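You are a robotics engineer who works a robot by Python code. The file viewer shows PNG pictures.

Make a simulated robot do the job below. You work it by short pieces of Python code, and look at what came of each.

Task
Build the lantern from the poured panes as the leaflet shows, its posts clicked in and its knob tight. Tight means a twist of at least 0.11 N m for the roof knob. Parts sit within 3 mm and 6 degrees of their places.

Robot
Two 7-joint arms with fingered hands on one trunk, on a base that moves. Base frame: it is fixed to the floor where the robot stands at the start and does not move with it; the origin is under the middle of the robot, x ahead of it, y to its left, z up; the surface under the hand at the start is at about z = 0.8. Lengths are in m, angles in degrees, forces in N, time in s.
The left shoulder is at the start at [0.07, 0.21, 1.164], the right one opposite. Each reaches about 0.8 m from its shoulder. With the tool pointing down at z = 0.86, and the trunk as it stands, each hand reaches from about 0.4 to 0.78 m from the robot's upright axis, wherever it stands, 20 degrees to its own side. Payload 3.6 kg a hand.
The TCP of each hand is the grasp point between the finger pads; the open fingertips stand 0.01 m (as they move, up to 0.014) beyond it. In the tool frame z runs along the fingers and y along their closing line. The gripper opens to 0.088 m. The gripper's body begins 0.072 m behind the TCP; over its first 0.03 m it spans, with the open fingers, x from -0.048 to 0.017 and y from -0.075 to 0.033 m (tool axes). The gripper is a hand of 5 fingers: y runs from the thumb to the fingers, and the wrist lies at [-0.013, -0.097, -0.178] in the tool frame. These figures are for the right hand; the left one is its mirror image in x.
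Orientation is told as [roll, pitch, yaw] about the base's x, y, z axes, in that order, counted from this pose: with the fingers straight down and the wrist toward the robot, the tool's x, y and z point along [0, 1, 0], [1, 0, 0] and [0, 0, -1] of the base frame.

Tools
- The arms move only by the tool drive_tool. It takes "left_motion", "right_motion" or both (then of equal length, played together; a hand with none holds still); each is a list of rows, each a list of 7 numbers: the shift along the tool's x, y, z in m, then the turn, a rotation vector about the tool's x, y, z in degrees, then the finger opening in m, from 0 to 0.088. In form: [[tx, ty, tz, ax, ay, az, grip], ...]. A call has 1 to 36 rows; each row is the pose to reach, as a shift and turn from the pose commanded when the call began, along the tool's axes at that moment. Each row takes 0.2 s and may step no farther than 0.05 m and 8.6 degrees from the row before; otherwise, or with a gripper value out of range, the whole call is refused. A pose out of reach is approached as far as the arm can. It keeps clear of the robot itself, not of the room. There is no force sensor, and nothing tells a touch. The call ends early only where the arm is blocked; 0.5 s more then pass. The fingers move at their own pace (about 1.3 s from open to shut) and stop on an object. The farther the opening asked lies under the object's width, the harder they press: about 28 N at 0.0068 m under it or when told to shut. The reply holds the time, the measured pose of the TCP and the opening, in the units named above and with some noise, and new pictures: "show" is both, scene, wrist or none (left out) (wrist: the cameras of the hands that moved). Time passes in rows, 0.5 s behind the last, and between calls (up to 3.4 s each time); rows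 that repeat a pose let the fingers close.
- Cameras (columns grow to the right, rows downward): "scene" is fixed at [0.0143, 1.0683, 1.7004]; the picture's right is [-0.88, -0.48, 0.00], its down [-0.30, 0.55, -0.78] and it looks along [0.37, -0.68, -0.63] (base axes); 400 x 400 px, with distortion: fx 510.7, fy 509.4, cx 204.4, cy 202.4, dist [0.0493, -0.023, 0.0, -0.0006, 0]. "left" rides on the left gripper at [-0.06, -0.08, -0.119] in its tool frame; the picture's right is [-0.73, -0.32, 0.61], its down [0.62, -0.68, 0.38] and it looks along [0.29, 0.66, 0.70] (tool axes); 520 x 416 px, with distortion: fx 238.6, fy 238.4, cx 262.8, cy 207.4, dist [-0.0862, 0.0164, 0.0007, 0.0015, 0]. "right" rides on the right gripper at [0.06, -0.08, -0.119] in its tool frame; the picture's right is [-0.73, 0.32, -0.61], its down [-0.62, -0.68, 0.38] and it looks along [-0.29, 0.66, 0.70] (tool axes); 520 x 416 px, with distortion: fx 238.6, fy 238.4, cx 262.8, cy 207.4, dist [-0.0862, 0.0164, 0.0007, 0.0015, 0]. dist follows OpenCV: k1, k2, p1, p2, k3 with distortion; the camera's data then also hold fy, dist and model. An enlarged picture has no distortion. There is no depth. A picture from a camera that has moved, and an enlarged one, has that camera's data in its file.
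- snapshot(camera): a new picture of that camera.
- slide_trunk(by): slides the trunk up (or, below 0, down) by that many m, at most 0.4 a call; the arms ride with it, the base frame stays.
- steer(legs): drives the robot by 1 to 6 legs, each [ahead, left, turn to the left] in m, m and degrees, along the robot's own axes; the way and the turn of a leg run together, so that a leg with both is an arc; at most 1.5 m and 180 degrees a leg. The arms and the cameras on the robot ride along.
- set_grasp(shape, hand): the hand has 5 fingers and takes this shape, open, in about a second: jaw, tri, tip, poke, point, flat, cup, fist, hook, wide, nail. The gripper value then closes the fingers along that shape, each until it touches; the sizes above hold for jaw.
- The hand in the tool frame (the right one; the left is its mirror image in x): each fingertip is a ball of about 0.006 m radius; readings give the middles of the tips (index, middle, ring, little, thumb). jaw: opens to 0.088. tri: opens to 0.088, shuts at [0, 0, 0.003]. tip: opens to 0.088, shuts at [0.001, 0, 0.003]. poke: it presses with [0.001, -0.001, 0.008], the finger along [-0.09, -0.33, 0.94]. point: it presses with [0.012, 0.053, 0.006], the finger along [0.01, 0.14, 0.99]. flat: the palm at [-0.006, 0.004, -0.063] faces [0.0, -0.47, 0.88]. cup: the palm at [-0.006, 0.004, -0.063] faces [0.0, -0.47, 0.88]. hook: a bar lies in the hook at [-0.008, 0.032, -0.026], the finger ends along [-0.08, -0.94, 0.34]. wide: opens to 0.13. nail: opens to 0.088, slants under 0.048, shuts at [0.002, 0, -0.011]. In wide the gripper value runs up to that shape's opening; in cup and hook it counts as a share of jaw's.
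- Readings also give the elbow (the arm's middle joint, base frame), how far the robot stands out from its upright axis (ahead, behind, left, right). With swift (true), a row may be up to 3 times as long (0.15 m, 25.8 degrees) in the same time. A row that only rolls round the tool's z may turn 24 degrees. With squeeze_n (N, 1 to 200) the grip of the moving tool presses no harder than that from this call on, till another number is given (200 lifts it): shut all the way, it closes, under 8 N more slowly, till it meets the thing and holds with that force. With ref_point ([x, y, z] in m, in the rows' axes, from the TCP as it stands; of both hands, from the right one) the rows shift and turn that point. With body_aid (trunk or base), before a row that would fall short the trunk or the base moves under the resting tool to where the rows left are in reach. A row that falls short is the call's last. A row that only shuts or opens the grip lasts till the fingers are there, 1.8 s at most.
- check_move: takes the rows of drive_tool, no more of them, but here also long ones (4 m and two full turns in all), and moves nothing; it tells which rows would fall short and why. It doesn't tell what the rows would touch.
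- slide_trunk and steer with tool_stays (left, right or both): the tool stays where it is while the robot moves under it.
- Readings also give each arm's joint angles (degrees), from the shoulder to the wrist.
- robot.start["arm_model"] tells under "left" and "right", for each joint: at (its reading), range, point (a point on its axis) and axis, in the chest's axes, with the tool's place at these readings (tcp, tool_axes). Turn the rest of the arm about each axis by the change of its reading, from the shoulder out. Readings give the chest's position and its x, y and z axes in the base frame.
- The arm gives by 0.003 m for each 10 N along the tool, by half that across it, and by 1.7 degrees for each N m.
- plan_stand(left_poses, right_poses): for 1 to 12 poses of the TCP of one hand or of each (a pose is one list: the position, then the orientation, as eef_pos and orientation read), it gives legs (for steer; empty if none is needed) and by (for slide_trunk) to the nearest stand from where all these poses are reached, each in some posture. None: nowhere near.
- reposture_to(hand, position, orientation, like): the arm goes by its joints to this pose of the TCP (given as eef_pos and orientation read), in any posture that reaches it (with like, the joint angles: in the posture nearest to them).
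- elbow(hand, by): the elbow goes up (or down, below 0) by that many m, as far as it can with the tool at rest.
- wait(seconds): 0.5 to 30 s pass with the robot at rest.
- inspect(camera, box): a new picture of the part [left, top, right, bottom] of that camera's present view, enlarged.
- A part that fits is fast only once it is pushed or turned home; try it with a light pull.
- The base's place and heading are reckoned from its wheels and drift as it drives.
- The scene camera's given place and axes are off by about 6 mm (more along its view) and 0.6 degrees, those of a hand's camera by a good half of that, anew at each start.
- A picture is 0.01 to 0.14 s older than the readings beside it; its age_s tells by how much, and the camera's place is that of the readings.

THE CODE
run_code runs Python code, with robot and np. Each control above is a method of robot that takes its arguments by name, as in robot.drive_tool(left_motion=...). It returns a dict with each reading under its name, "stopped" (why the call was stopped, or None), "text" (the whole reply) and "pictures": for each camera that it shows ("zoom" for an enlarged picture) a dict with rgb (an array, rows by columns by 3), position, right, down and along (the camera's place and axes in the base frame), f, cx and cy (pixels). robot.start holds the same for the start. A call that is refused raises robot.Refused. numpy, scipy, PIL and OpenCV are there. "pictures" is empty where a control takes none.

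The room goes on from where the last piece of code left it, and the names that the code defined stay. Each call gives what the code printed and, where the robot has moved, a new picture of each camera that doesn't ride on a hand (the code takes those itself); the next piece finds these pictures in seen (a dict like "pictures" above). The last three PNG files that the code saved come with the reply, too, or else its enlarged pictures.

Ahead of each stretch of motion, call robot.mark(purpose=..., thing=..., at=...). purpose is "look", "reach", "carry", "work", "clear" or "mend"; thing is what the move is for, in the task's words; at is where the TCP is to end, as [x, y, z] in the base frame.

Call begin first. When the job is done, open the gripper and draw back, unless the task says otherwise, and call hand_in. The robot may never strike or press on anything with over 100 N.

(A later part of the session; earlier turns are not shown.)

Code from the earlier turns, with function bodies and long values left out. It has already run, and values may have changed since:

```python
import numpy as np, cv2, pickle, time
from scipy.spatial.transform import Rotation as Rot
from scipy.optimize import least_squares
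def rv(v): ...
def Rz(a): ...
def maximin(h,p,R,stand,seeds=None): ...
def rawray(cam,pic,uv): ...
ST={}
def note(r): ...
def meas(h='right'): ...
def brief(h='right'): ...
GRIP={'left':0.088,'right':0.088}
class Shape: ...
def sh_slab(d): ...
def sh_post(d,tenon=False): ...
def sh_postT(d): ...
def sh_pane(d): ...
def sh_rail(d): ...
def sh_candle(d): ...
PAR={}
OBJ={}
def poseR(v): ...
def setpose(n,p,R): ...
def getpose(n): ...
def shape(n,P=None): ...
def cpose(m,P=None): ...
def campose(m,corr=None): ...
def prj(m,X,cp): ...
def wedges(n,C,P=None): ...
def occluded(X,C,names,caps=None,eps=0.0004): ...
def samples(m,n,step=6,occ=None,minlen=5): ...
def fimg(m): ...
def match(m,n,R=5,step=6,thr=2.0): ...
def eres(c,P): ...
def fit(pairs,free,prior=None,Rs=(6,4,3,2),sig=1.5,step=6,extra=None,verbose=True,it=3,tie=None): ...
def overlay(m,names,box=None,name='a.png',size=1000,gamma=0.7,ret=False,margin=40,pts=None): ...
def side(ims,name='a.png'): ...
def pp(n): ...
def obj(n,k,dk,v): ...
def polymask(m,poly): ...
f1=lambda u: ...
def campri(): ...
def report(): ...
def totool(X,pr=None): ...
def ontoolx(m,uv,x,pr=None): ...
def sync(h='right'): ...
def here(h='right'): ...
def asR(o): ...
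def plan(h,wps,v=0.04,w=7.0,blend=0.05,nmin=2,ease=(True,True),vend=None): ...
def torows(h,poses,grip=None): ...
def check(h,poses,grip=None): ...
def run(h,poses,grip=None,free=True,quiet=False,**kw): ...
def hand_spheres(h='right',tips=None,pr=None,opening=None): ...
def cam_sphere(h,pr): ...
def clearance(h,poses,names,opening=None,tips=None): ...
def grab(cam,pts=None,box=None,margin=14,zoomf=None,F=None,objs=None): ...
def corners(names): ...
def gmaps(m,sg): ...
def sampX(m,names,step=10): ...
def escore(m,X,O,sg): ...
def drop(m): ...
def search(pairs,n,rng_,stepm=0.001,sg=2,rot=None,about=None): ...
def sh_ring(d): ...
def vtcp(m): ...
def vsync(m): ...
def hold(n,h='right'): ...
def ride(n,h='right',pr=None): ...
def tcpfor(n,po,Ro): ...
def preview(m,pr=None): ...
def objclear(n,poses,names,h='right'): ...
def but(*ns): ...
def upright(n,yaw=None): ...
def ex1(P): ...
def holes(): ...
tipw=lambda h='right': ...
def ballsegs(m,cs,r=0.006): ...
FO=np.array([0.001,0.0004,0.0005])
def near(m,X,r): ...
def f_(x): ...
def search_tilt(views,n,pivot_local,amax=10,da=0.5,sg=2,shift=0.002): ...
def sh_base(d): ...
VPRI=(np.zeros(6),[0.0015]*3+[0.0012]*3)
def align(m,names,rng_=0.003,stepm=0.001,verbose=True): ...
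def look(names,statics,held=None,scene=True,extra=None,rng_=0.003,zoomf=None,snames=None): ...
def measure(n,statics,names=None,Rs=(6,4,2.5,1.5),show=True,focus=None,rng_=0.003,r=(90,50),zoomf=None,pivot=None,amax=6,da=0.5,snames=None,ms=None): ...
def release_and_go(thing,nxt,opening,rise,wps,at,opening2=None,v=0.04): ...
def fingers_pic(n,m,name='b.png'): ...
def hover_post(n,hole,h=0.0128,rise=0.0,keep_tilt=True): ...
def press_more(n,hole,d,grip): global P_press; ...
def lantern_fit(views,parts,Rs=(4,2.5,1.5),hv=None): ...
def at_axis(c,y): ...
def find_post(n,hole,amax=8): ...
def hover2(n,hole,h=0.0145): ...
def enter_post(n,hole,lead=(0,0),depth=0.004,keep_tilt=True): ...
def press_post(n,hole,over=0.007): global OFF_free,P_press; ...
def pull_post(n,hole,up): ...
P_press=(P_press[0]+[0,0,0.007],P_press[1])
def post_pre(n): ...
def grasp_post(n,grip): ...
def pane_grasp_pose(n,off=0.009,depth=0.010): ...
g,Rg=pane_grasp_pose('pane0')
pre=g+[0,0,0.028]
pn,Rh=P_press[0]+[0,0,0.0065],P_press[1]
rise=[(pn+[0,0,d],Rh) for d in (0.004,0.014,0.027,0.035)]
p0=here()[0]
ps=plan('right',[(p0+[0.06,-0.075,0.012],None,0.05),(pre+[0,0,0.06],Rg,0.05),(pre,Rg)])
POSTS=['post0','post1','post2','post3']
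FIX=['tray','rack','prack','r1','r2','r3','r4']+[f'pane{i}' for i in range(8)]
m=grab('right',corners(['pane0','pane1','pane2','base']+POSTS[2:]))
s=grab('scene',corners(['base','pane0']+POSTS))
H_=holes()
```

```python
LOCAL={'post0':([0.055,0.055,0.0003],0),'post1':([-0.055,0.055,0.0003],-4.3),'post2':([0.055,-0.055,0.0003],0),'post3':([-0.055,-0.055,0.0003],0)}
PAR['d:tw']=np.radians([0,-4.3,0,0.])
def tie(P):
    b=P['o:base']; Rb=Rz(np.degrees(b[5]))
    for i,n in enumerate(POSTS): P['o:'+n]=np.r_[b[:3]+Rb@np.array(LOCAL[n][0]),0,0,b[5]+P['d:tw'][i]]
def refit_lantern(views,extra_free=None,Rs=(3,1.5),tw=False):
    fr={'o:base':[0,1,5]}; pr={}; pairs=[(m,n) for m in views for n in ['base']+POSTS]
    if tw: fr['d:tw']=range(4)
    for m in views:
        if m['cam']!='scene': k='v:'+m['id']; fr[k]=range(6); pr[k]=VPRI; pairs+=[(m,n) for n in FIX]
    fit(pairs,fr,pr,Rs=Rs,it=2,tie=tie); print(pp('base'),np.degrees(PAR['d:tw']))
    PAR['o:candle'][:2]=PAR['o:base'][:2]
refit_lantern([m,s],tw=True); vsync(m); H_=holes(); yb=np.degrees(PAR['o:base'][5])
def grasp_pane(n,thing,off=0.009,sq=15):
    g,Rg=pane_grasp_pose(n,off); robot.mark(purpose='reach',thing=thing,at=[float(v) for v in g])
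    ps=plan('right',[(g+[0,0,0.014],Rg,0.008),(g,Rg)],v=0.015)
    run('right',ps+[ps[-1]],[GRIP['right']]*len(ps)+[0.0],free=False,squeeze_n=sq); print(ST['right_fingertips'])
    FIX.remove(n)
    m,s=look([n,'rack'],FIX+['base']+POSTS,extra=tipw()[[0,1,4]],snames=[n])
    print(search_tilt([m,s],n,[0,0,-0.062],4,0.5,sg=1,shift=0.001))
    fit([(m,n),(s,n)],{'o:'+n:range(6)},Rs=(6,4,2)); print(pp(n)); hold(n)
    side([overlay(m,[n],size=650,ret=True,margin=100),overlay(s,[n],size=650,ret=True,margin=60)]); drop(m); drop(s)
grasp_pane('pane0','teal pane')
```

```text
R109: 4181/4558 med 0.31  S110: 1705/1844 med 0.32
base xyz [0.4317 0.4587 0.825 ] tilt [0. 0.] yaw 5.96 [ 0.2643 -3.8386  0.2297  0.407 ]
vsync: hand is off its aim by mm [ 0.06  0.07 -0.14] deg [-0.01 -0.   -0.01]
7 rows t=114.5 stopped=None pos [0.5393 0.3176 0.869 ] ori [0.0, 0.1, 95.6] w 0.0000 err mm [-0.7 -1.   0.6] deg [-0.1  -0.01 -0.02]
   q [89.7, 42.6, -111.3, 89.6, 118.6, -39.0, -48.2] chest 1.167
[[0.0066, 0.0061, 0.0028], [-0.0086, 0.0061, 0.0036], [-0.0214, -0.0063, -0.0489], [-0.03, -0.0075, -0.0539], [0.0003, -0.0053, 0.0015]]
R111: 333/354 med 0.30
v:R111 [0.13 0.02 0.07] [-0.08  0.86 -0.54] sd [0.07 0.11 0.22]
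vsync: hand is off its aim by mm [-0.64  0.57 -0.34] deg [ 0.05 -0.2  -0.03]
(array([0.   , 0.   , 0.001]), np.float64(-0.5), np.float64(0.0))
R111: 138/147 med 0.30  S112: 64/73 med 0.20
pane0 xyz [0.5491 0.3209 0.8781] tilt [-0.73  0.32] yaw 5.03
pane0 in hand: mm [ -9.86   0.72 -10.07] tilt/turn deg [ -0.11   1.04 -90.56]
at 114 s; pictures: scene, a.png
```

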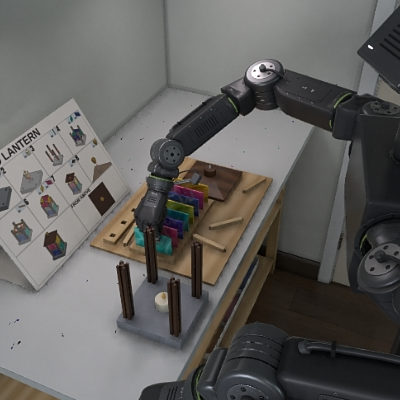

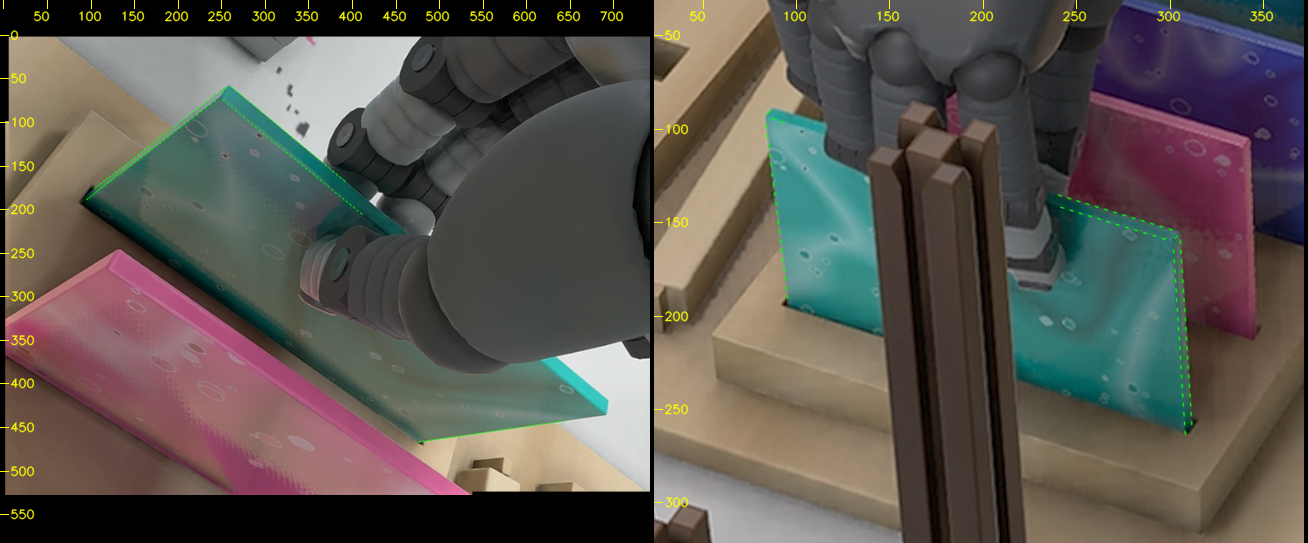

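```python
PAR['d:pane'][2]=0.0705
WALL={'right':([0,-0.055,0],0),'left':([0,0.055,0],0),'near':([-0.055,0,0],-90),'far':([0.055,0,0],-90)}
def wallpose(w,ztop):
    pb,Rb=getpose('base'); c=pb+Rb@np.array(WALL[w][0]); return np.r_[c[:2],ztop],Rz(np.degrees(PAR['o:base'][5])+WALL[w][1])
PT=0.825+0.0003+0.1558
def carry_plan(n,w,ztop,via=None,lift=0.10):
    p0,Rh=here(); pt,Rt=tcpfor(n,*wallpose(w,ztop))
    wps=[(p0+[0,0,lift],Rh,0.04)]+(via or [(np.r_[0.75*p0[:2]+0.25*pt[:2],pt[2]+0.012],None,0.05)])+[(pt+[0,0,0.012],Rt,0.012),(pt,Rt)]
    ps=plan('right',wps); fin=(pt-[0,0,ztop-0.8955 if n.startswith('pane') else 0.08],Rt)
    print(len(ps),check('right',ps+[fin])[:250].split('\n')[0]); print('hand:',clearance('right',ps,but(n))); print('part:',objclear(n,ps[2:],but()))
    return ps,pt
ps,pt=carry_plan('pane0','right',PT+0.012+0.0705)
```

```text
12 every row is in reach
hand: pane1 17.5mm@row0/s14, rack 42.0mm@row0/s42, pane2 48.0mm@row0/s10, post2 56.0mm@row3/s34, tray 56.1mm@row0/s42
part: post2 12.1mm@row9, post3 12.2mm@row9, pane1 28.4mm@row0, rack 37.3mm@row0, r4 46.9mm@row0
at 114 s; pictures: scene
```

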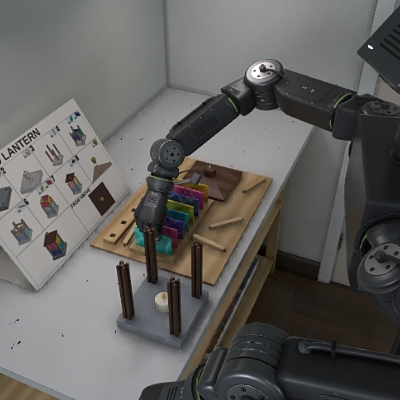

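```python
def onbase(n):
    pb,Rb=getpose('base'); p,R=getpose(n); return (p-pb)@Rb,Rb.T@R
def wall_err(n,w,zloc):
    """offsets of the two ends (at local height zloc) in the wall's axes: along, across, height over the post tops"""
    p,R=getpose(n); c,Rw=wallpose(w,PT); L=PAR[OBJ[n][1]][0] if n.startswith('pane') else PAR['d:rail'][3]
    if R[:,0]@Rw[:,0]<0: L=-L
    e=[((p+R@np.array([s*L,0,zloc])-c)@Rw-[s*abs(L),0,0])*1000 for s in(-1,1)]
    Q=Rw.T@R; print('ends (along,across,over tops) mm',np.round(e[0],2),np.round(e[1],2),' lean out of plane %.2f deg'%np.degrees(np.arcsin(Q[1,2]))); return e
def find_part(n,w,zloc,pivot,amax=6,dims=None,statics=None,da=1.0,size=650):
    st=statics or ['base']+POSTS+FIX+PLACED
    m,s=look([n,'base']+POSTS,st,n,snames=[n]+POSTS); k='v:'+m['id']
    print('search',search_tilt([m,s],n,pivot,amax,da,sg=3,shift=0.002))
    fr={'o:'+n:range(6)}
    if dims: fr.update(dims)
    fit([(m,n),(s,n)],fr,Rs=(10,6,4,2.5),verbose=False)
    fr[k]=range(6); sd=fit([(m,n),(s,n)]+[(m,o) for o in st],fr,{k:VPRI},Rs=(2,1.5),step=5,it=2,verbose=False)
    fit([(m,n),(s,n)],{'o:'+n:range(6)},Rs=(1.5,),step=5,it=1)
    vsync(m); print(pp(n),'sd',np.round(np.array(sd['o:'+n][:3])*1000,2)); hold(n); wall_err(n,w,zloc)
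    side([overlay(m,[n]+POSTS,size=size,ret=True,box=bbox(m,[n],60)),overlay(s,[n]+POSTS,size=size,ret=True,box=bbox(s,[n],50))]); drop(m); drop(s); return m,s
def bbox(m,names,mg):
    u=prj(m,corners(names),cpose(m)); return np.r_[u.min(0)-mg,u.max(0)+mg]
PLACED=[]
robot.mark(purpose='carry',thing='teal pane',at=[float(v) for v in pt-[0,0,0.168]])
run('right',ps,free=False); print(ST['right_fingertips']); ride('pane0')
m,s=find_part('pane0','right',-0.0705,[0,0,-0.013],dims={'d:pane':[2]}); print(PAR['d:pane'])
```

```text
12 rows t=117.5 stopped=None pos [0.4261 0.4012 1.0534] ori [0.0, -0.6, 96.5] w 0.0000 err mm [-1.6 -1.1 -0. ] deg [-0.2   0.58 -0.02]
   q [117.1, 35.6, -110.3, 110.1, 118.1, -42.4, -14.0] chest 1.164
[[0.0087, 0.0039, 0.0028], [-0.0101, 0.0053, 0.003], [-0.0208, -0.0036, -0.0549], [-0.0309, -0.0032, -0.0592], [-0.0004, -0.0065, 0.0021]]
R113: 1040/1111 med 0.35
v:R113 [-0.01  0.    0.1 ] [-0.58  0.43  0.21] sd [0.06 0.07 0.1 ]
vsync: hand is off its aim by mm [-0.28  0.5   0.64] deg [-0.18  0.48 -0.01]
search (array([ 0.001, -0.001,  0.   ]), np.float64(-1.0), np.float64(1.0))
R113: 277/289 med 0.25  S114: 180/186 med 0.26
vsync: hand is off its aim by mm [ 0.01 -0.03  0.06] deg [0.01 0.01 0.  ]
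pane0 xyz [0.438  0.4048 1.0641] tilt [-2.48  1.26] yaw 7.99 sd [0.06 0.07 0.09]
pane0 in hand: mm [-10.7    0.89  -9.95] tilt/turn deg [ -0.98   3.57 -88.5 ]
ends (along,across,over tops) mm [-1.09 -3.89 13.95] [-1.19 -0.45 11.22]  lean out of plane 2.33 deg
[0.0493 0.0016 0.0695]
at 117 s; pictures: scene, a.png
```

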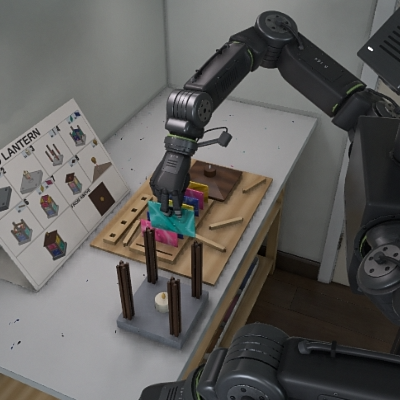

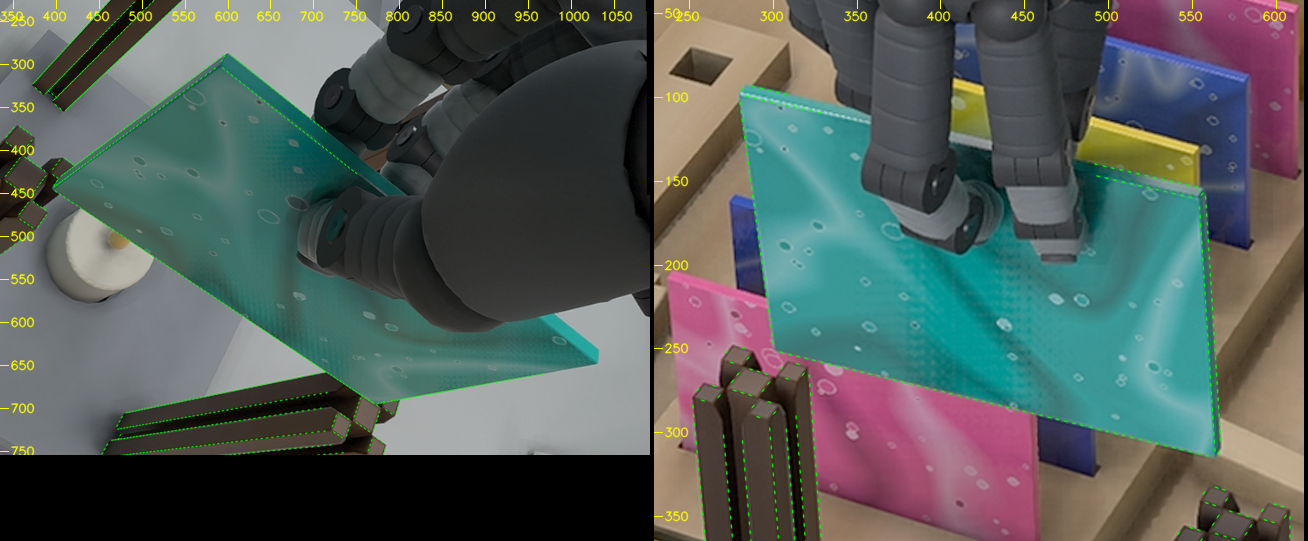

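```python
PH=PAR['d:pane'][2]
def to_wall(n,w,ztop,thing,v=0.008,zf=None,lead=(0,0,0)):
    p,Rw=wallpose(w,ztop)
    if getpose(n)[1][:,0]@Rw[:,0]<0: Rw=Rw@Rz(180)
    pt,Rt=tcpfor(n,p+lead,Rw); p0,_=here(); wps=[(pt,Rt)]
    if p0[2]-pt[2]>0.006: wps=[(np.r_[pt[:2],p0[2]-0.6*min(0.01,p0[2]-pt[2])],Rt,0.002),(pt,Rt)]
    ps=plan('right',wps,v=v,w=2.5); c=check('right',ps); assert c.startswith('every'),c
    robot.mark(purpose='carry',thing=thing,at=[float(x) for x in (pt if zf is None else pt-[0,0,ztop-zf])])
    run('right',ps,free=False); ride(n); print(ST['right_fingertips'])
to_wall('pane0','right',PT+0.0025+PH,'teal pane',zf=0.825+PH)
m,s=find_part('pane0','right',-PH,[0,0,-0.013],amax=3)
```

```text
6 rows t=119.0 stopped=None pos [0.4263 0.4016 1.0428] ori [-1.7, -3.0, 94.3] w 0.0000 err mm [-0.7 -1.2  0. ] deg [ 0.08 -0.07 -0.23]
   q [117.6, 36.8, -113.0, 113.6, 112.1, -36.7, -8.9] chest 1.164
[[0.0082, 0.0046, 0.0034], [-0.0101, 0.0053, 0.003], [-0.0208, -0.0036, -0.0549], [-0.0309, -0.0032, -0.0592], [-0.0004, -0.0065, 0.0021]]
R115: 1264/1334 med 0.40
v:R115 [-0.06 -0.03  0.04] [ 0.69 -0.42  0.44] sd [0.05 0.07 0.09]
vsync: hand is off its aim by mm [ 0.58 -0.49  0.3 ] deg [ 0.08 -0.37 -0.19]
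search (array([0., 0., 0.]), np.float64(0.0), np.float64(0.0))
R115: 289/299 med 0.21  S116: 184/187 med 0.30
vsync: hand is off its aim by mm [ 0.02 -0.    0.08] deg [-0.01  0.01  0.  ]
pane0 xyz [0.4383 0.4035 1.0535] tilt [-0.02 -0.54] yaw 5.08 sd [0.06 0.06 0.07]
pane0 in hand: mm [-11.05   0.9   -9.88] tilt/turn deg [ -1.21   3.52 -89.17]
ends (along,across,over tops) mm [1.52 0.05 2.44] [ 1.5  -1.45  3.37]  lean out of plane 0.07 deg
at 119 s; pictures: scene, a.png
```

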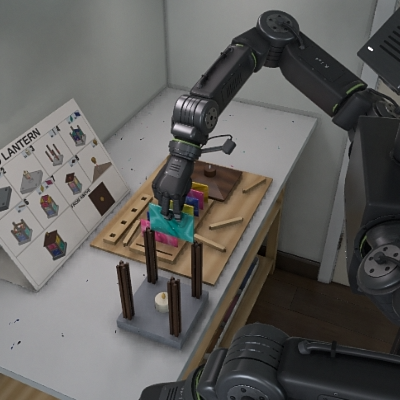

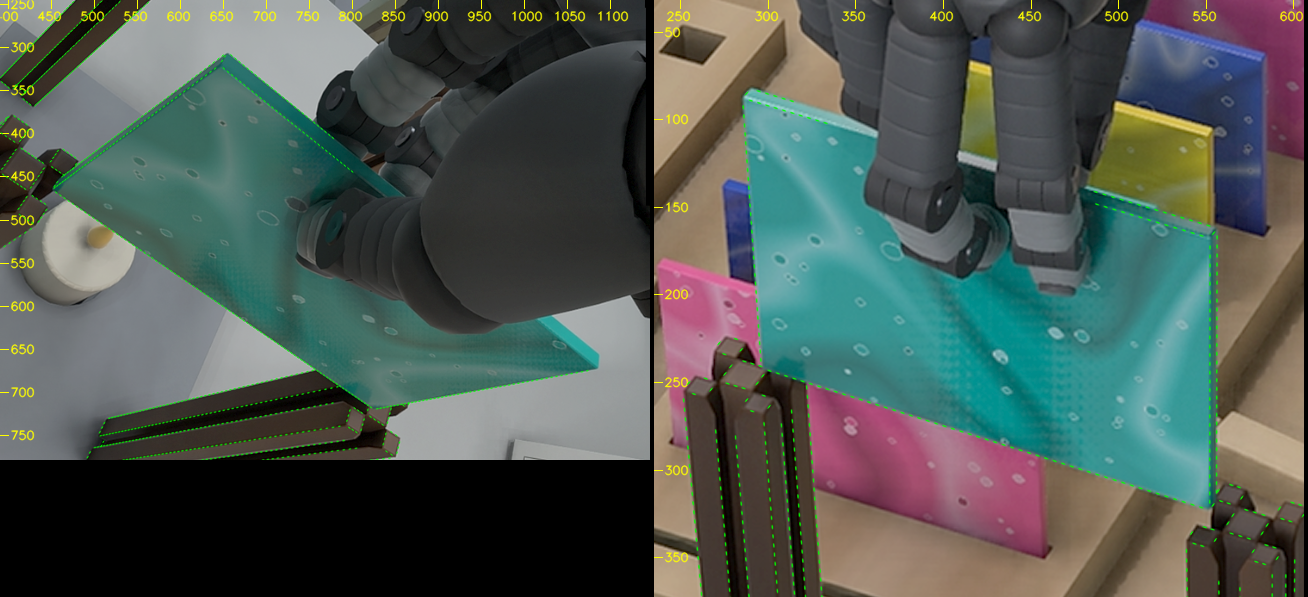

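```python
def feed(n,w,ztop,thing,zf,hz=0.0695):
    p,Rw=wallpose(w,ztop)
    if getpose(n)[1][:,0]@Rw[:,0]<0: Rw=Rw@Rz(180)
    pt,Rt=tcpfor(n,p,Rw); p0,_=here(); gap=getpose(n)[0][2]-hz-PT
    z1=p0[2]-max(0,gap-0.002); zs=[z1,z1-0.001,z1-0.004,z1-0.008]
    while zs[-1]-0.007>pt[2]: zs.append(zs[-1]-0.006)
    ps=([(0.5*(p0+np.r_[pt[:2],z1]),rv(0.5*Rot.from_matrix(Rt@here()[1].T).as_rotvec())@here()[1])] if gap>0.005 else [])+[(np.r_[pt[:2],z],Rt) for z in zs if z>pt[2]]+[(pt,Rt)]
    c=check('right',ps); assert c.startswith('every'),c
    robot.mark(purpose='carry',thing=thing,at=[float(x) for x in pt-[0,0,ztop-zf]])
    run('right',ps,free=False); ride(n); print(ST['right_fingertips'])
feed('pane0','right',PT-0.02+PH,'teal pane',0.825+PH)
m,s=find_part('pane0','right',-PH,[0,0,-0.013],amax=2)
pt,Rt=tcpfor('pane0',*wallpose('right',0.825+PH)); ps=plan('right',[(pt,Rt)],v=0.018)
print(check('right',ps)[:30],clearance('right',ps,but('pane0')))
```

```text
7 rows t=120.8 stopped=None pos [0.425  0.4008 1.0221] ori [-1.3, -3.1, 95.3] w 0.0014 err mm [-1.7 -1.9  1.7] deg [0.06 0.16 0.11]
   q [114.6, 36.8, -113.7, 113.7, 110.3, -34.9, -9.9] chest 1.165
[[0.0051, 0.0061, 0.0029], [-0.0116, 0.0029, 0.0025], [-0.0208, -0.0036, -0.0549], [-0.0309, -0.0032, -0.0592], [-0.0004, -0.0065, 0.0021]]
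R117: 1324/1447 med 0.41
v:R117 [-0.12  0.01  0.03] [-0.78  0.65 -0.21] sd [0.04 0.06 0.09]
vsync: hand is off its aim by mm [-0.85 -0.04  0.51] deg [ 0.08 -0.02  0.17]
search (array([ 0.002,  0.   , -0.002]), np.float64(1.0), np.float64(0.0))
R117: 102/250 med 0.19  S118: 72/165 med 0.27
vsync: hand is off its aim by mm [0.   0.01 0.  ] deg [-0.  0.  0.]
pane0 xyz [0.4391 0.4034 1.028 ] tilt [2.24 0.15] yaw 5.40 sd [0.17 0.15 0.11]
pane0 in hand: mm [-13.48  -0.09  -6.7 ] tilt/turn deg [  0.45   1.78 -89.95]
ends (along,across,over tops) mm [  1.8    2.39 -22.58] [  1.79   1.43 -22.47]  lean out of plane -2.25 deg
every row is in reach
right fi post3 9.2mm@row11/s72, post2 11.1mm@row10/s90, candle 43.0mm@row11/s29, base 52.6mm@row11/s29, post1 71.8mm@row10/s17
at 121 s; pictures: scene, a.png
```

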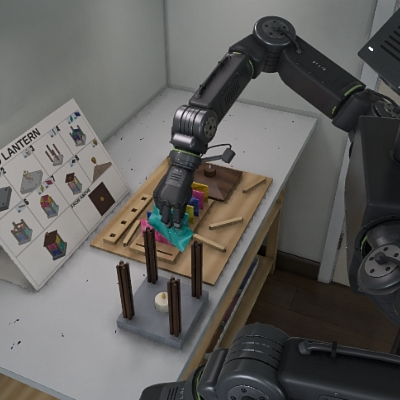

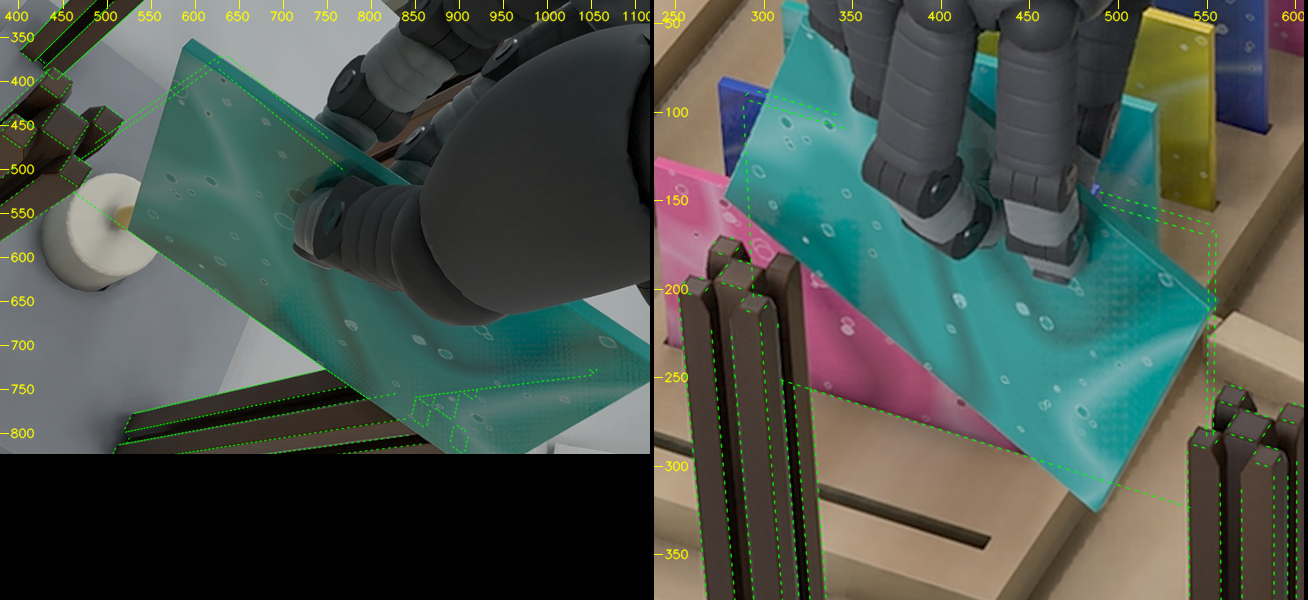

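```python
ride('pane0'); 
p,R=getpose('pane0'); pv=here()[0]+[0,0,-0.003]; best=[]
base_pose=tcpfor  # placeholder
setpose('pane0',*wallpose('right',PT-0.02+PH)); p,R=getpose('pane0')
ax=wallpose('right',0)[1][:,1]
for a in np.arange(-50,-14,3.0):
    Q=rv(ax*np.radians(a)); setpose('pane0',pv+Q@(p-pv),Q@R); d=search([m,s],'pane0',[0.008,0.003,0.008],0.001,sg=2)
    sc=sum(escore(v,*sampX(v,['pane0'],6),2)/max(1,len(sampX(v,['pane0'],6)[0])) for v in(m,s)); best.append((sc,a,PAR['o:pane0'].copy()))
b=max(best,key=lambda x:x[0]); print(b[:2]); PAR['o:pane0']=b[2]
fit([(m,'pane0'),(s,'pane0')],{'o:pane0':range(6)},Rs=(10,6,4,2)); print(pp('pane0')); hold('pane0'); wall_err('pane0','right',-PH)
p,R=getpose('pane0'); c,Rw=wallpose('right',PT)
for sx in(-1,1):
    for z in(0,-PH): print(sx,z,((p+R@[sx*0.04926,0,z])-c)@Rw*1000)
side([overlay(m,['pane0']+POSTS,size=700,ret=True,box=bbox(m,['pane0'],60)),overlay(s,['pane0']+POSTS,size=700,ret=True,box=bbox(s,['pane0'],50))])
```

```text
(np.float32(0.9312227), np.float64(-20.0))
R117: 55/187 med 0.33  S118: 65/138 med 0.65
pane0 xyz [0.4325 0.4067 1.0338] tilt [  1.53 -21.74] yaw 4.87
pane0 in hand: mm [ -7.33   4.22 -12.55] tilt/turn deg [-18.66 -13.21 -88.8 ]
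ends (along,across,over tops) mm [ 24.76   3.19 -30.04] [17.7   1.55  6.53]  lean out of plane 0.72 deg
-1 0 [-50.2739   4.0549  34.4553]
-1 -0.06945675451147802 [-24.5046   3.1854 -30.0383]
1 0 [41.193   2.4148 71.0244]
1 -0.06945675451147802 [66.9624  1.5453  6.5308]
at 121 s; pictures: a.png
```

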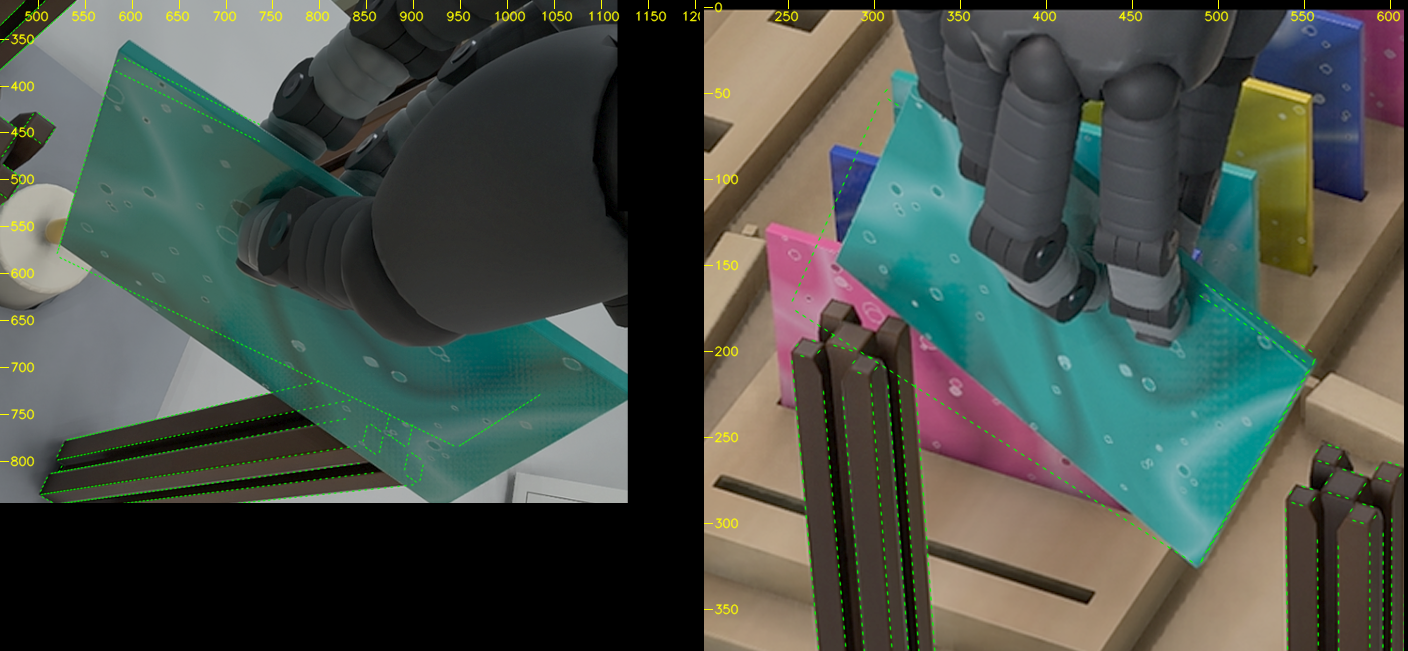

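```python
def unview(box,size):
    l,t,r,b=[int(round(v)) for v in box]; sc=size/max(r-l,b-t); return (lambda u:(l+u[0]/sc,t+u[1]/sc)),int((r-l)*sc)
um,w0=unview(bbox(m,['pane0'],60),700); us,_=unview(bbox(s,['pane0'],50),700); off=w0+4
L_,T_=0.04926,0.0016
clicks=[(s,us((837-off,262)),[L_,T_,-PH]),(s,us((1199-off,567)),[-L_,T_,-PH]),(s,us((1312-off,370)),[-L_,T_,0]),(m,um((119,51)),[-L_,-T_,0]),(m,um((59,245)),[-L_,-T_,-PH]),(m,um((630,399)),[L_,-T_,0])]
def click_fit(n,clicks):
    def f(v): return np.concatenate([prj(vw,poseR(v)@np.array(X)+v[:3],cpose(vw))-np.array(u) for vw,u,X in clicks])
    r=least_squares(f,PAR['o:'+n],x_scale=[1e-3]*3+[1e-2]*3,loss='soft_l1',f_scale=2); PAR['o:'+n]=r.x; print(np.round(r.fun,1))
click_fit('pane0',clicks)
fit([(m,'pane0'),(s,'pane0')],{'o:pane0':range(6)},Rs=(6,4,2)); print(pp('pane0')); hold('pane0'); wall_err('pane0','right',-PH)
p,R=getpose('pane0'); c,Rw=wallpose('right',PT)
for sx in(-1,1):
    for z in(0,-PH): print(sx,z,((p+R@[sx*0.04926,0,z])-c)@Rw*1000)
side([overlay(m,['pane0']+POSTS,size=700,ret=True,box=bbox(m,['pane0'],60)),overlay(s,['pane0']+POSTS,size=700,ret=True,box=bbox(s,['pane0'],50))])
```

```text
[-0.9  0.2 -0.7  0.8 -3.2  0.6 -1.6 -0.7 -2.5 -0.3  2.3  0.6]
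R117: 216/227 med 0.37  S118: 122/131 med 0.46
pane0 xyz [0.4313 0.4011 1.0348] tilt [  0.76 -21.78] yaw -5.13
pane0 in hand: mm [ -5.65  -1.26 -13.9 ] tilt/turn deg [-18.53 -14.57 -98.63]
ends (along,across,over tops) mm [ 23.83   5.19 -28.89] [ 15.02 -13.27   7.39]  lean out of plane 1.47 deg
-1 0 [-51.1548   6.9726  35.5994]
-1 -0.06945675451147802 [-25.4345   5.1939 -28.8951]
1 0 [ 38.5594 -11.4884  71.8864]
1 -0.06945675451147802 [ 64.2797 -13.2672   7.3918]
at 121 s; pictures: a.png
```

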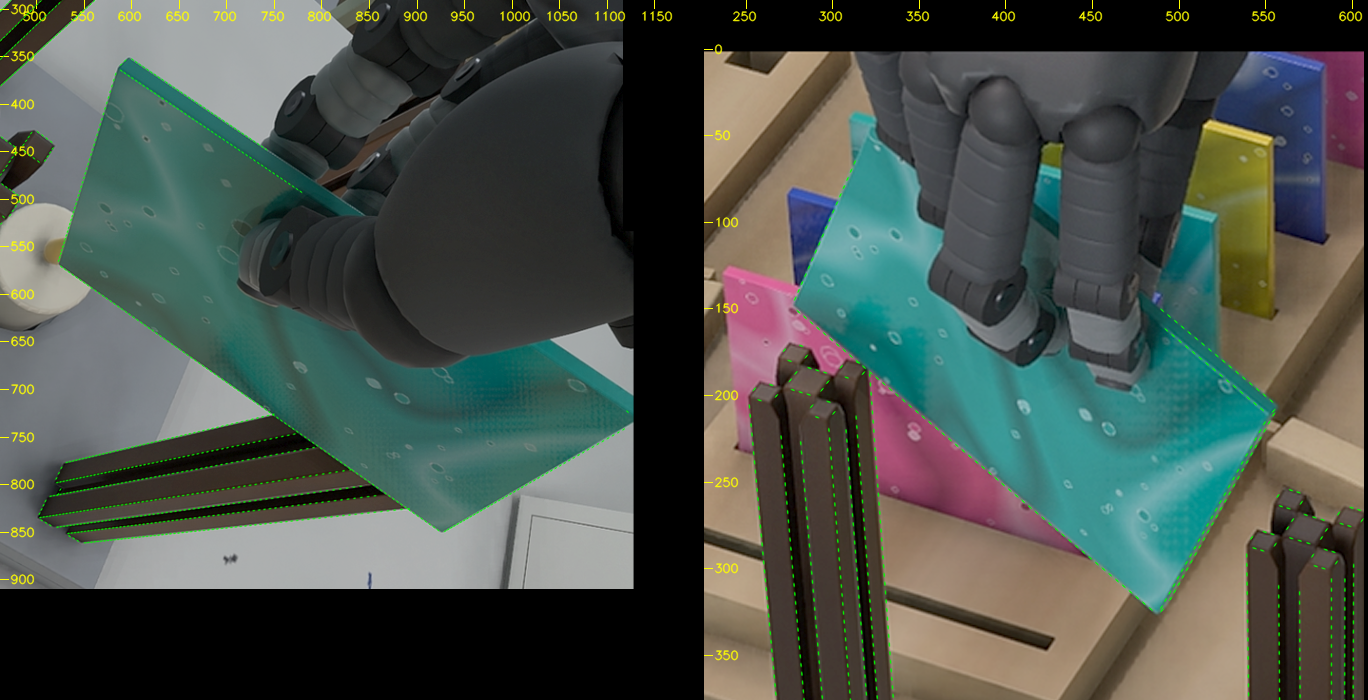

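```python
p0,Rh=here(); ax=wallpose('right',0)[1][:,1]
Rn=rv(ax*np.radians(19))@Rh
ps=plan('right',[(p0+[0,0,0.03],Rh,0.01),(p0+[0.004,0,0.048],Rn)],v=0.015,w=5)
print(check('right',ps)[:30],clearance('right',ps,but('pane0')))
robot.mark(purpose='mend',thing='teal pane',at=[float(x) for x in ps[-1][0]])
run('right',ps,free=False,squeeze_n=6); ride('pane0'); print(ST['right_fingertips'])
def search_rot(views,n,pivot_local,amax=(4,6,8),da=1.5,sg=3,shift=0.002):
    p,R=getpose(n); pv=p+R@np.array(pivot_local); data=[(m,)+sampX(m,[n],10) for m in views]; best=(-1,None)
    g=np.arange(-shift,shift+1e-9,0.001 if shift<=0.001 else shift/2) if shift else np.zeros(1); D=np.stack(np.meshgrid(g,g,g),-1).reshape(-1,3)
    for ax in np.arange(-amax[0],amax[0]+1e-9,da):
        for ay in np.arange(-amax[1],amax[1]+1e-9,da):
            for az in np.arange(-amax[2],amax[2]+1e-9,da):
                Q=rv(R@np.radians([ax,ay,az])); sc=sum(escore(m,((X-pv)@Q.T+pv)[None]+D[:,None],O[None],sg) for m,X,O in data if len(X))
                if sc.max()>best[0]: best=(sc.max(),Q,D[sc.argmax()],ax,ay,az)
    setpose(n,pv+best[1]@(p-pv)+best[2],best[1]@R); return best[2:]
def find_part(n,w,zloc,pivot,amax=(4.5,4.5,4.5),dims=None,statics=None,da=1.5,size=600,ms=None,show=True):
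    st=statics or ['base']+POSTS+FIX+PLACED
    m,s=ms or look([n,'base']+POSTS,st,n,snames=[n]+POSTS); k='v:'+m['id']
    print('search',search_rot([m,s],n,pivot,amax,da))
    fr={'o:'+n:range(6)}
    if dims: fr.update(dims)
    fit([(m,n),(s,n)],fr,Rs=(10,6,4,2.5),verbose=False)
    fr[k]=range(6); sd=fit([(m,n),(s,n)]+[(m,o) for o in st],fr,{k:VPRI},Rs=(2,1.5),step=5,it=2,verbose=False)
    fit([(m,n),(s,n)],{'o:'+n:range(6)},Rs=(1.5,),step=5,it=1)
    vsync(m); print(pp(n),'sd',np.round(np.array(sd['o:'+n][:3])*1000,2)); hold(n); wall_err(n,w,zloc)
    if show: side([overlay(m,[n]+POSTS,size=size,ret=True,box=bbox(m,[n],60)),overlay(s,[n]+POSTS,size=size,ret=True,box=bbox(s,[n],50))])
    drop(m); drop(s); return m,s
m,s=find_part('pane0','right',-PH,[-0.008,0,-0.015],amax=(6,7.5,12))
```

```text
every row is in reach
right fi post3 45.5mm@row0/s29, post2 56.6mm@row0/s42, post1 101.0mm@row0/s29, post0 107.4mm@row0/s38, candle 169.1mm@row0/s29
10 rows t=123.1 stopped=None pos [0.4289 0.4018 1.0684] ori [17.7, -2.7, 94.4] w 0.0002 err mm [-0.9 -0.8 -0.5] deg [-0.05  0.15  0.02]
   q [108.9, 35.8, -103.3, 98.9, 135.2, -53.0, -21.3] chest 1.165
[[0.0064, 0.0055, 0.0031], [-0.0084, 0.0061, 0.0036], [-0.0208, -0.0036, -0.0549], [-0.0309, -0.0032, -0.0592], [-0.0016, -0.0054, 0.0021]]
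R119: 875/951 med 0.38
v:R119 [-0.06 -0.08 -0.01] [-0.25  1.44 -1.79] sd [0.07 0.08 0.12]
vsync: hand is off its aim by mm [ 0.14  0.04 -2.16] deg [-0.04  0.02  0.03]
search (array([-0.001,  0.   , -0.001]), np.float64(3.0), np.float64(7.5), np.float64(12.0))
R119: 234/274 med 0.14  S120: 187/193 med 0.28
vsync: hand is off its aim by mm [-0.03 -0.02  0.03] deg [ 0.01 -0.01 -0.  ]
pane0 xyz [0.4414 0.4055 1.0753] tilt [-1.73  5.92] yaw 12.51 sd [0.07 0.07 0.07]
pane0 in hand: mm [ -8.48   2.49 -11.55] tilt/turn deg [-12.29  -5.02 -82.32]
ends (along,across,over tops) mm [-2.52 -5.83 30.47] [-3.72  5.31 19.92]  lean out of plane 1.10 deg
at 123 s; pictures: scene, a.png
```

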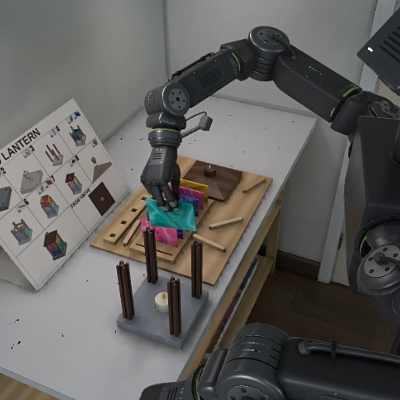

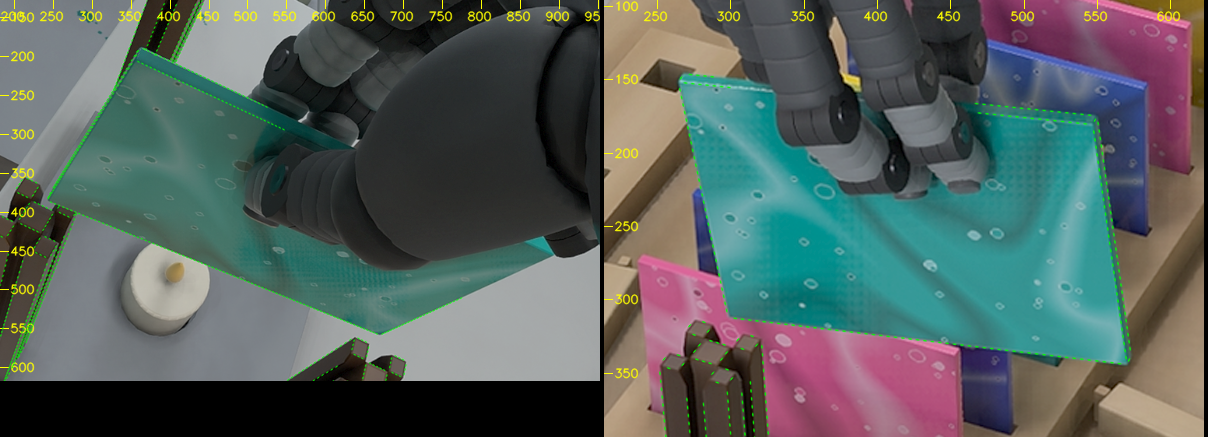

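```python
to_wall('pane0','right',PT+0.004+PH,'teal pane',zf=0.825+PH)
m,s=find_part('pane0','right',-PH,[-0.008,0,-0.013],amax=(3,4.5,6))
```

```text
10 rows t=125.4 stopped=None pos [0.4254 0.4009 1.0455] ori [11.6, -3.8, 88.1] w 0.0002 err mm [-1.4 -1.5  0.7] deg [-0.15  0.1  -0.11]
   q [112.4, 38.3, -109.0, 108.2, 123.9, -40.9, -10.5] chest 1.165
[[0.0064, 0.0055, 0.0031], [-0.0084, 0.0061, 0.0036], [-0.0208, -0.0036, -0.0549], [-0.0309, -0.0032, -0.0592], [-0.0009, -0.0063, 0.0033]]
R121: 1007/1090 med 0.33
v:R121 [-0.04 -0.07  0.03] [ 0.36 -0.72 -0.52] sd [0.05 0.07 0.1 ]
vsync: hand is off its aim by mm [ 0.23 -0.57  0.96] deg [-0.08  0.06 -0.02]
search (array([ 0.   , -0.001,  0.001]), np.float64(1.5), np.float64(3.0), np.float64(-6.0))
R121: 237/240 med 0.12  S122: 163/173 med 0.22
vsync: hand is off its aim by mm [ 0.01 -0.02  0.05] deg [ 0.  0. -0.]
pane0 xyz [0.4373 0.4021 1.0556] tilt [ 0.54 -0.25] yaw 1.04 sd [0.06 0.07 0.07]
pane0 in hand: mm [ -7.6    1.51 -11.42] tilt/turn deg [-11.95  -6.32 -87.13]
ends (along,across,over tops) mm [0.25 2.92 4.84] [-0.12 -5.53  5.28]  lean out of plane -0.51 deg
at 125 s; pictures: scene, a.png
```

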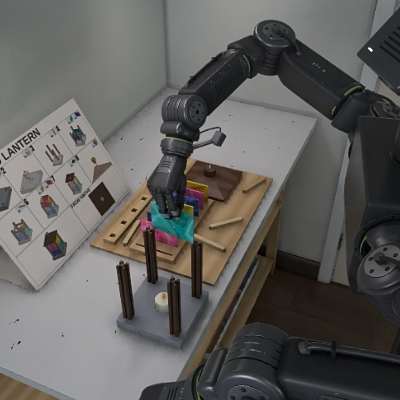

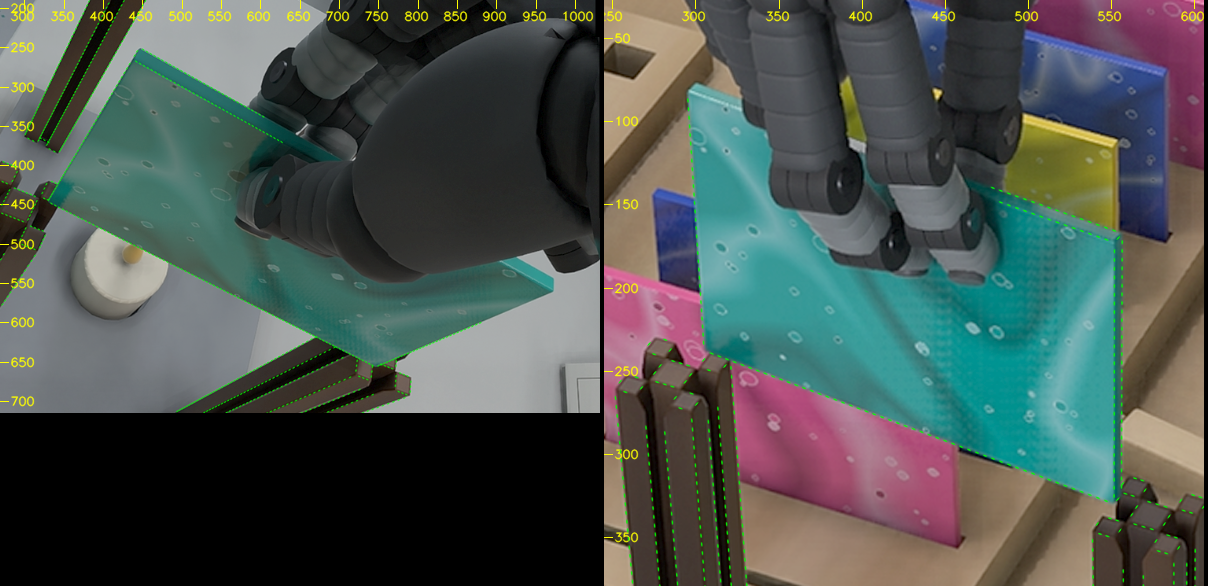

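```python
note(robot.wait(seconds=1.0)); print(ST['right_fingertips'],ST['right_width'])
m,s=find_part('pane0','right',-PH,[-0.008,0,-0.013],amax=(1.5,1.5,4.5),show=False)
fingers_pic('pane0',m,'a.png')
```

```text
[[0.0066, 0.0056, 0.0034], [-0.007, 0.0046, 0.0036], [-0.0208, -0.0036, -0.0549], [-0.0309, -0.0032, -0.0592], [0.0, -0.0074, 0.0027]] 0.0002
R123: 975/1065 med 0.34
v:R123 [-0.04 -0.07  0.03] [ 0.42 -0.76 -0.68] sd [0.05 0.07 0.11]
vsync: hand is off its aim by mm [ 0.52  0.16 -0.63] deg [-0.01 -0.    0.02]
search (array([-0.001,  0.001,  0.002]), np.float64(-1.5), np.float64(1.5), np.float64(-4.5))
R123: 258/262 med 0.16  S124: 160/163 med 0.28
vsync: hand is off its aim by mm [-0.03 -0.06  0.12] deg [ 0.01 -0.01 -0.  ]
pane0 xyz [0.4371 0.401  1.0551] tilt [-0.44 -0.58] yaw -5.64 sd [0.07 0.07 0.08]
pane0 in hand: mm [ -6.92   0.23 -11.39] tilt/turn deg [-12.81  -6.68 -93.83]
ends (along,across,over tops) mm [1.05 6.31 4.02] [ -0.97 -13.49   5.09]  lean out of plane 0.50 deg
at 126 s; pictures: scene, a.png
```

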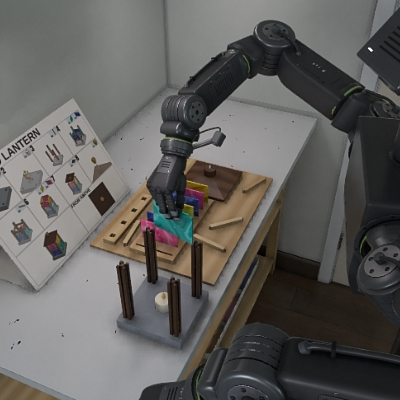

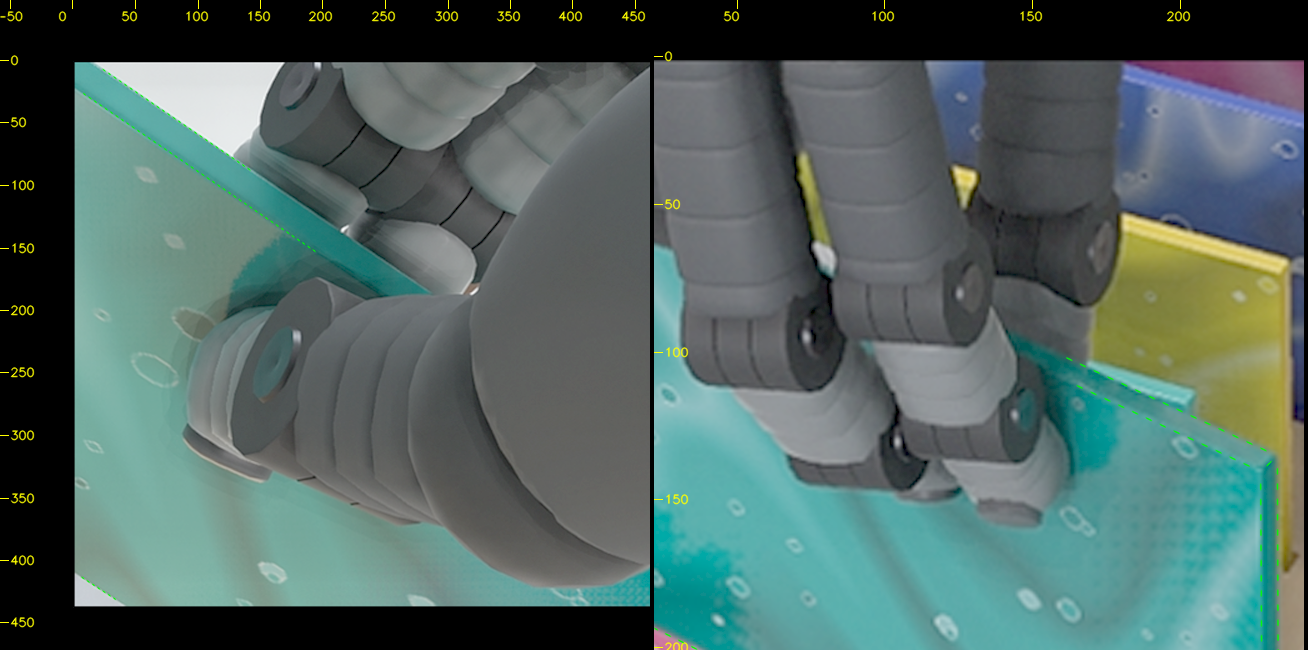

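```python
def quick(n,pivot,amax=(1.5,1.5,7.5)):
    m=grab('right',corners([n]),margin=25); s=grab('scene',corners([n]),margin=10); preview(m)
    search_rot([m,s],n,pivot,amax,1.5); fit([(m,n),(s,n)],{'o:'+n:range(6)},Rs=(10,6,4,2.5,1.5)); hold(n); drop(m); drop(s)
for i in range(4):
    note(robot.wait(seconds=0.7)); print(ST['clock'],[ST['right_fingertips'][j] for j in(0,1,4)],ST['right_width']); quick('pane0',[-0.008,0,-0.013])
fingers_pic('pane0',m,'a.png')
```

```text
127.1 [[0.0066, 0.0056, 0.0034], [-0.007, 0.0046, 0.0036], [0.0, -0.0074, 0.0027]] 0.0002
R127: 216/220 med 0.15  S128: 134/137 med 0.28
pane0 in hand: mm [ -6.96   0.12 -11.34] tilt/turn deg [-12.83  -6.67 -93.88]
127.8 [[0.0066, 0.0056, 0.0034], [-0.007, 0.0046, 0.0036], [0.0, -0.0074, 0.0027]] 0.0002
R129: 217/220 med 0.14  S130: 135/137 med 0.27
pane0 in hand: mm [ -6.96   0.12 -11.34] tilt/turn deg [-12.83  -6.67 -93.88]
128.5 [[0.0066, 0.0056, 0.0034], [-0.007, 0.0046, 0.0036], [0.0, -0.0074, 0.0027]] 0.0002
R131: 216/220 med 0.14  S132: 133/137 med 0.28
pane0 in hand: mm [ -6.97   0.12 -11.34] tilt/turn deg [-12.82  -6.67 -93.88]
129.2 [[0.0066, 0.0056, 0.0034], [-0.007, 0.0046, 0.0036], [0.0, -0.0074, 0.0027]] 0.0002
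R133: 216/218 med 0.14  S134: 138/139 med 0.23
pane0 in hand: mm [ -7.37   0.24 -11.46] tilt/turn deg [-11.16  -5.27 -92.6 ]
at 129 s; pictures: scene, a.png
```

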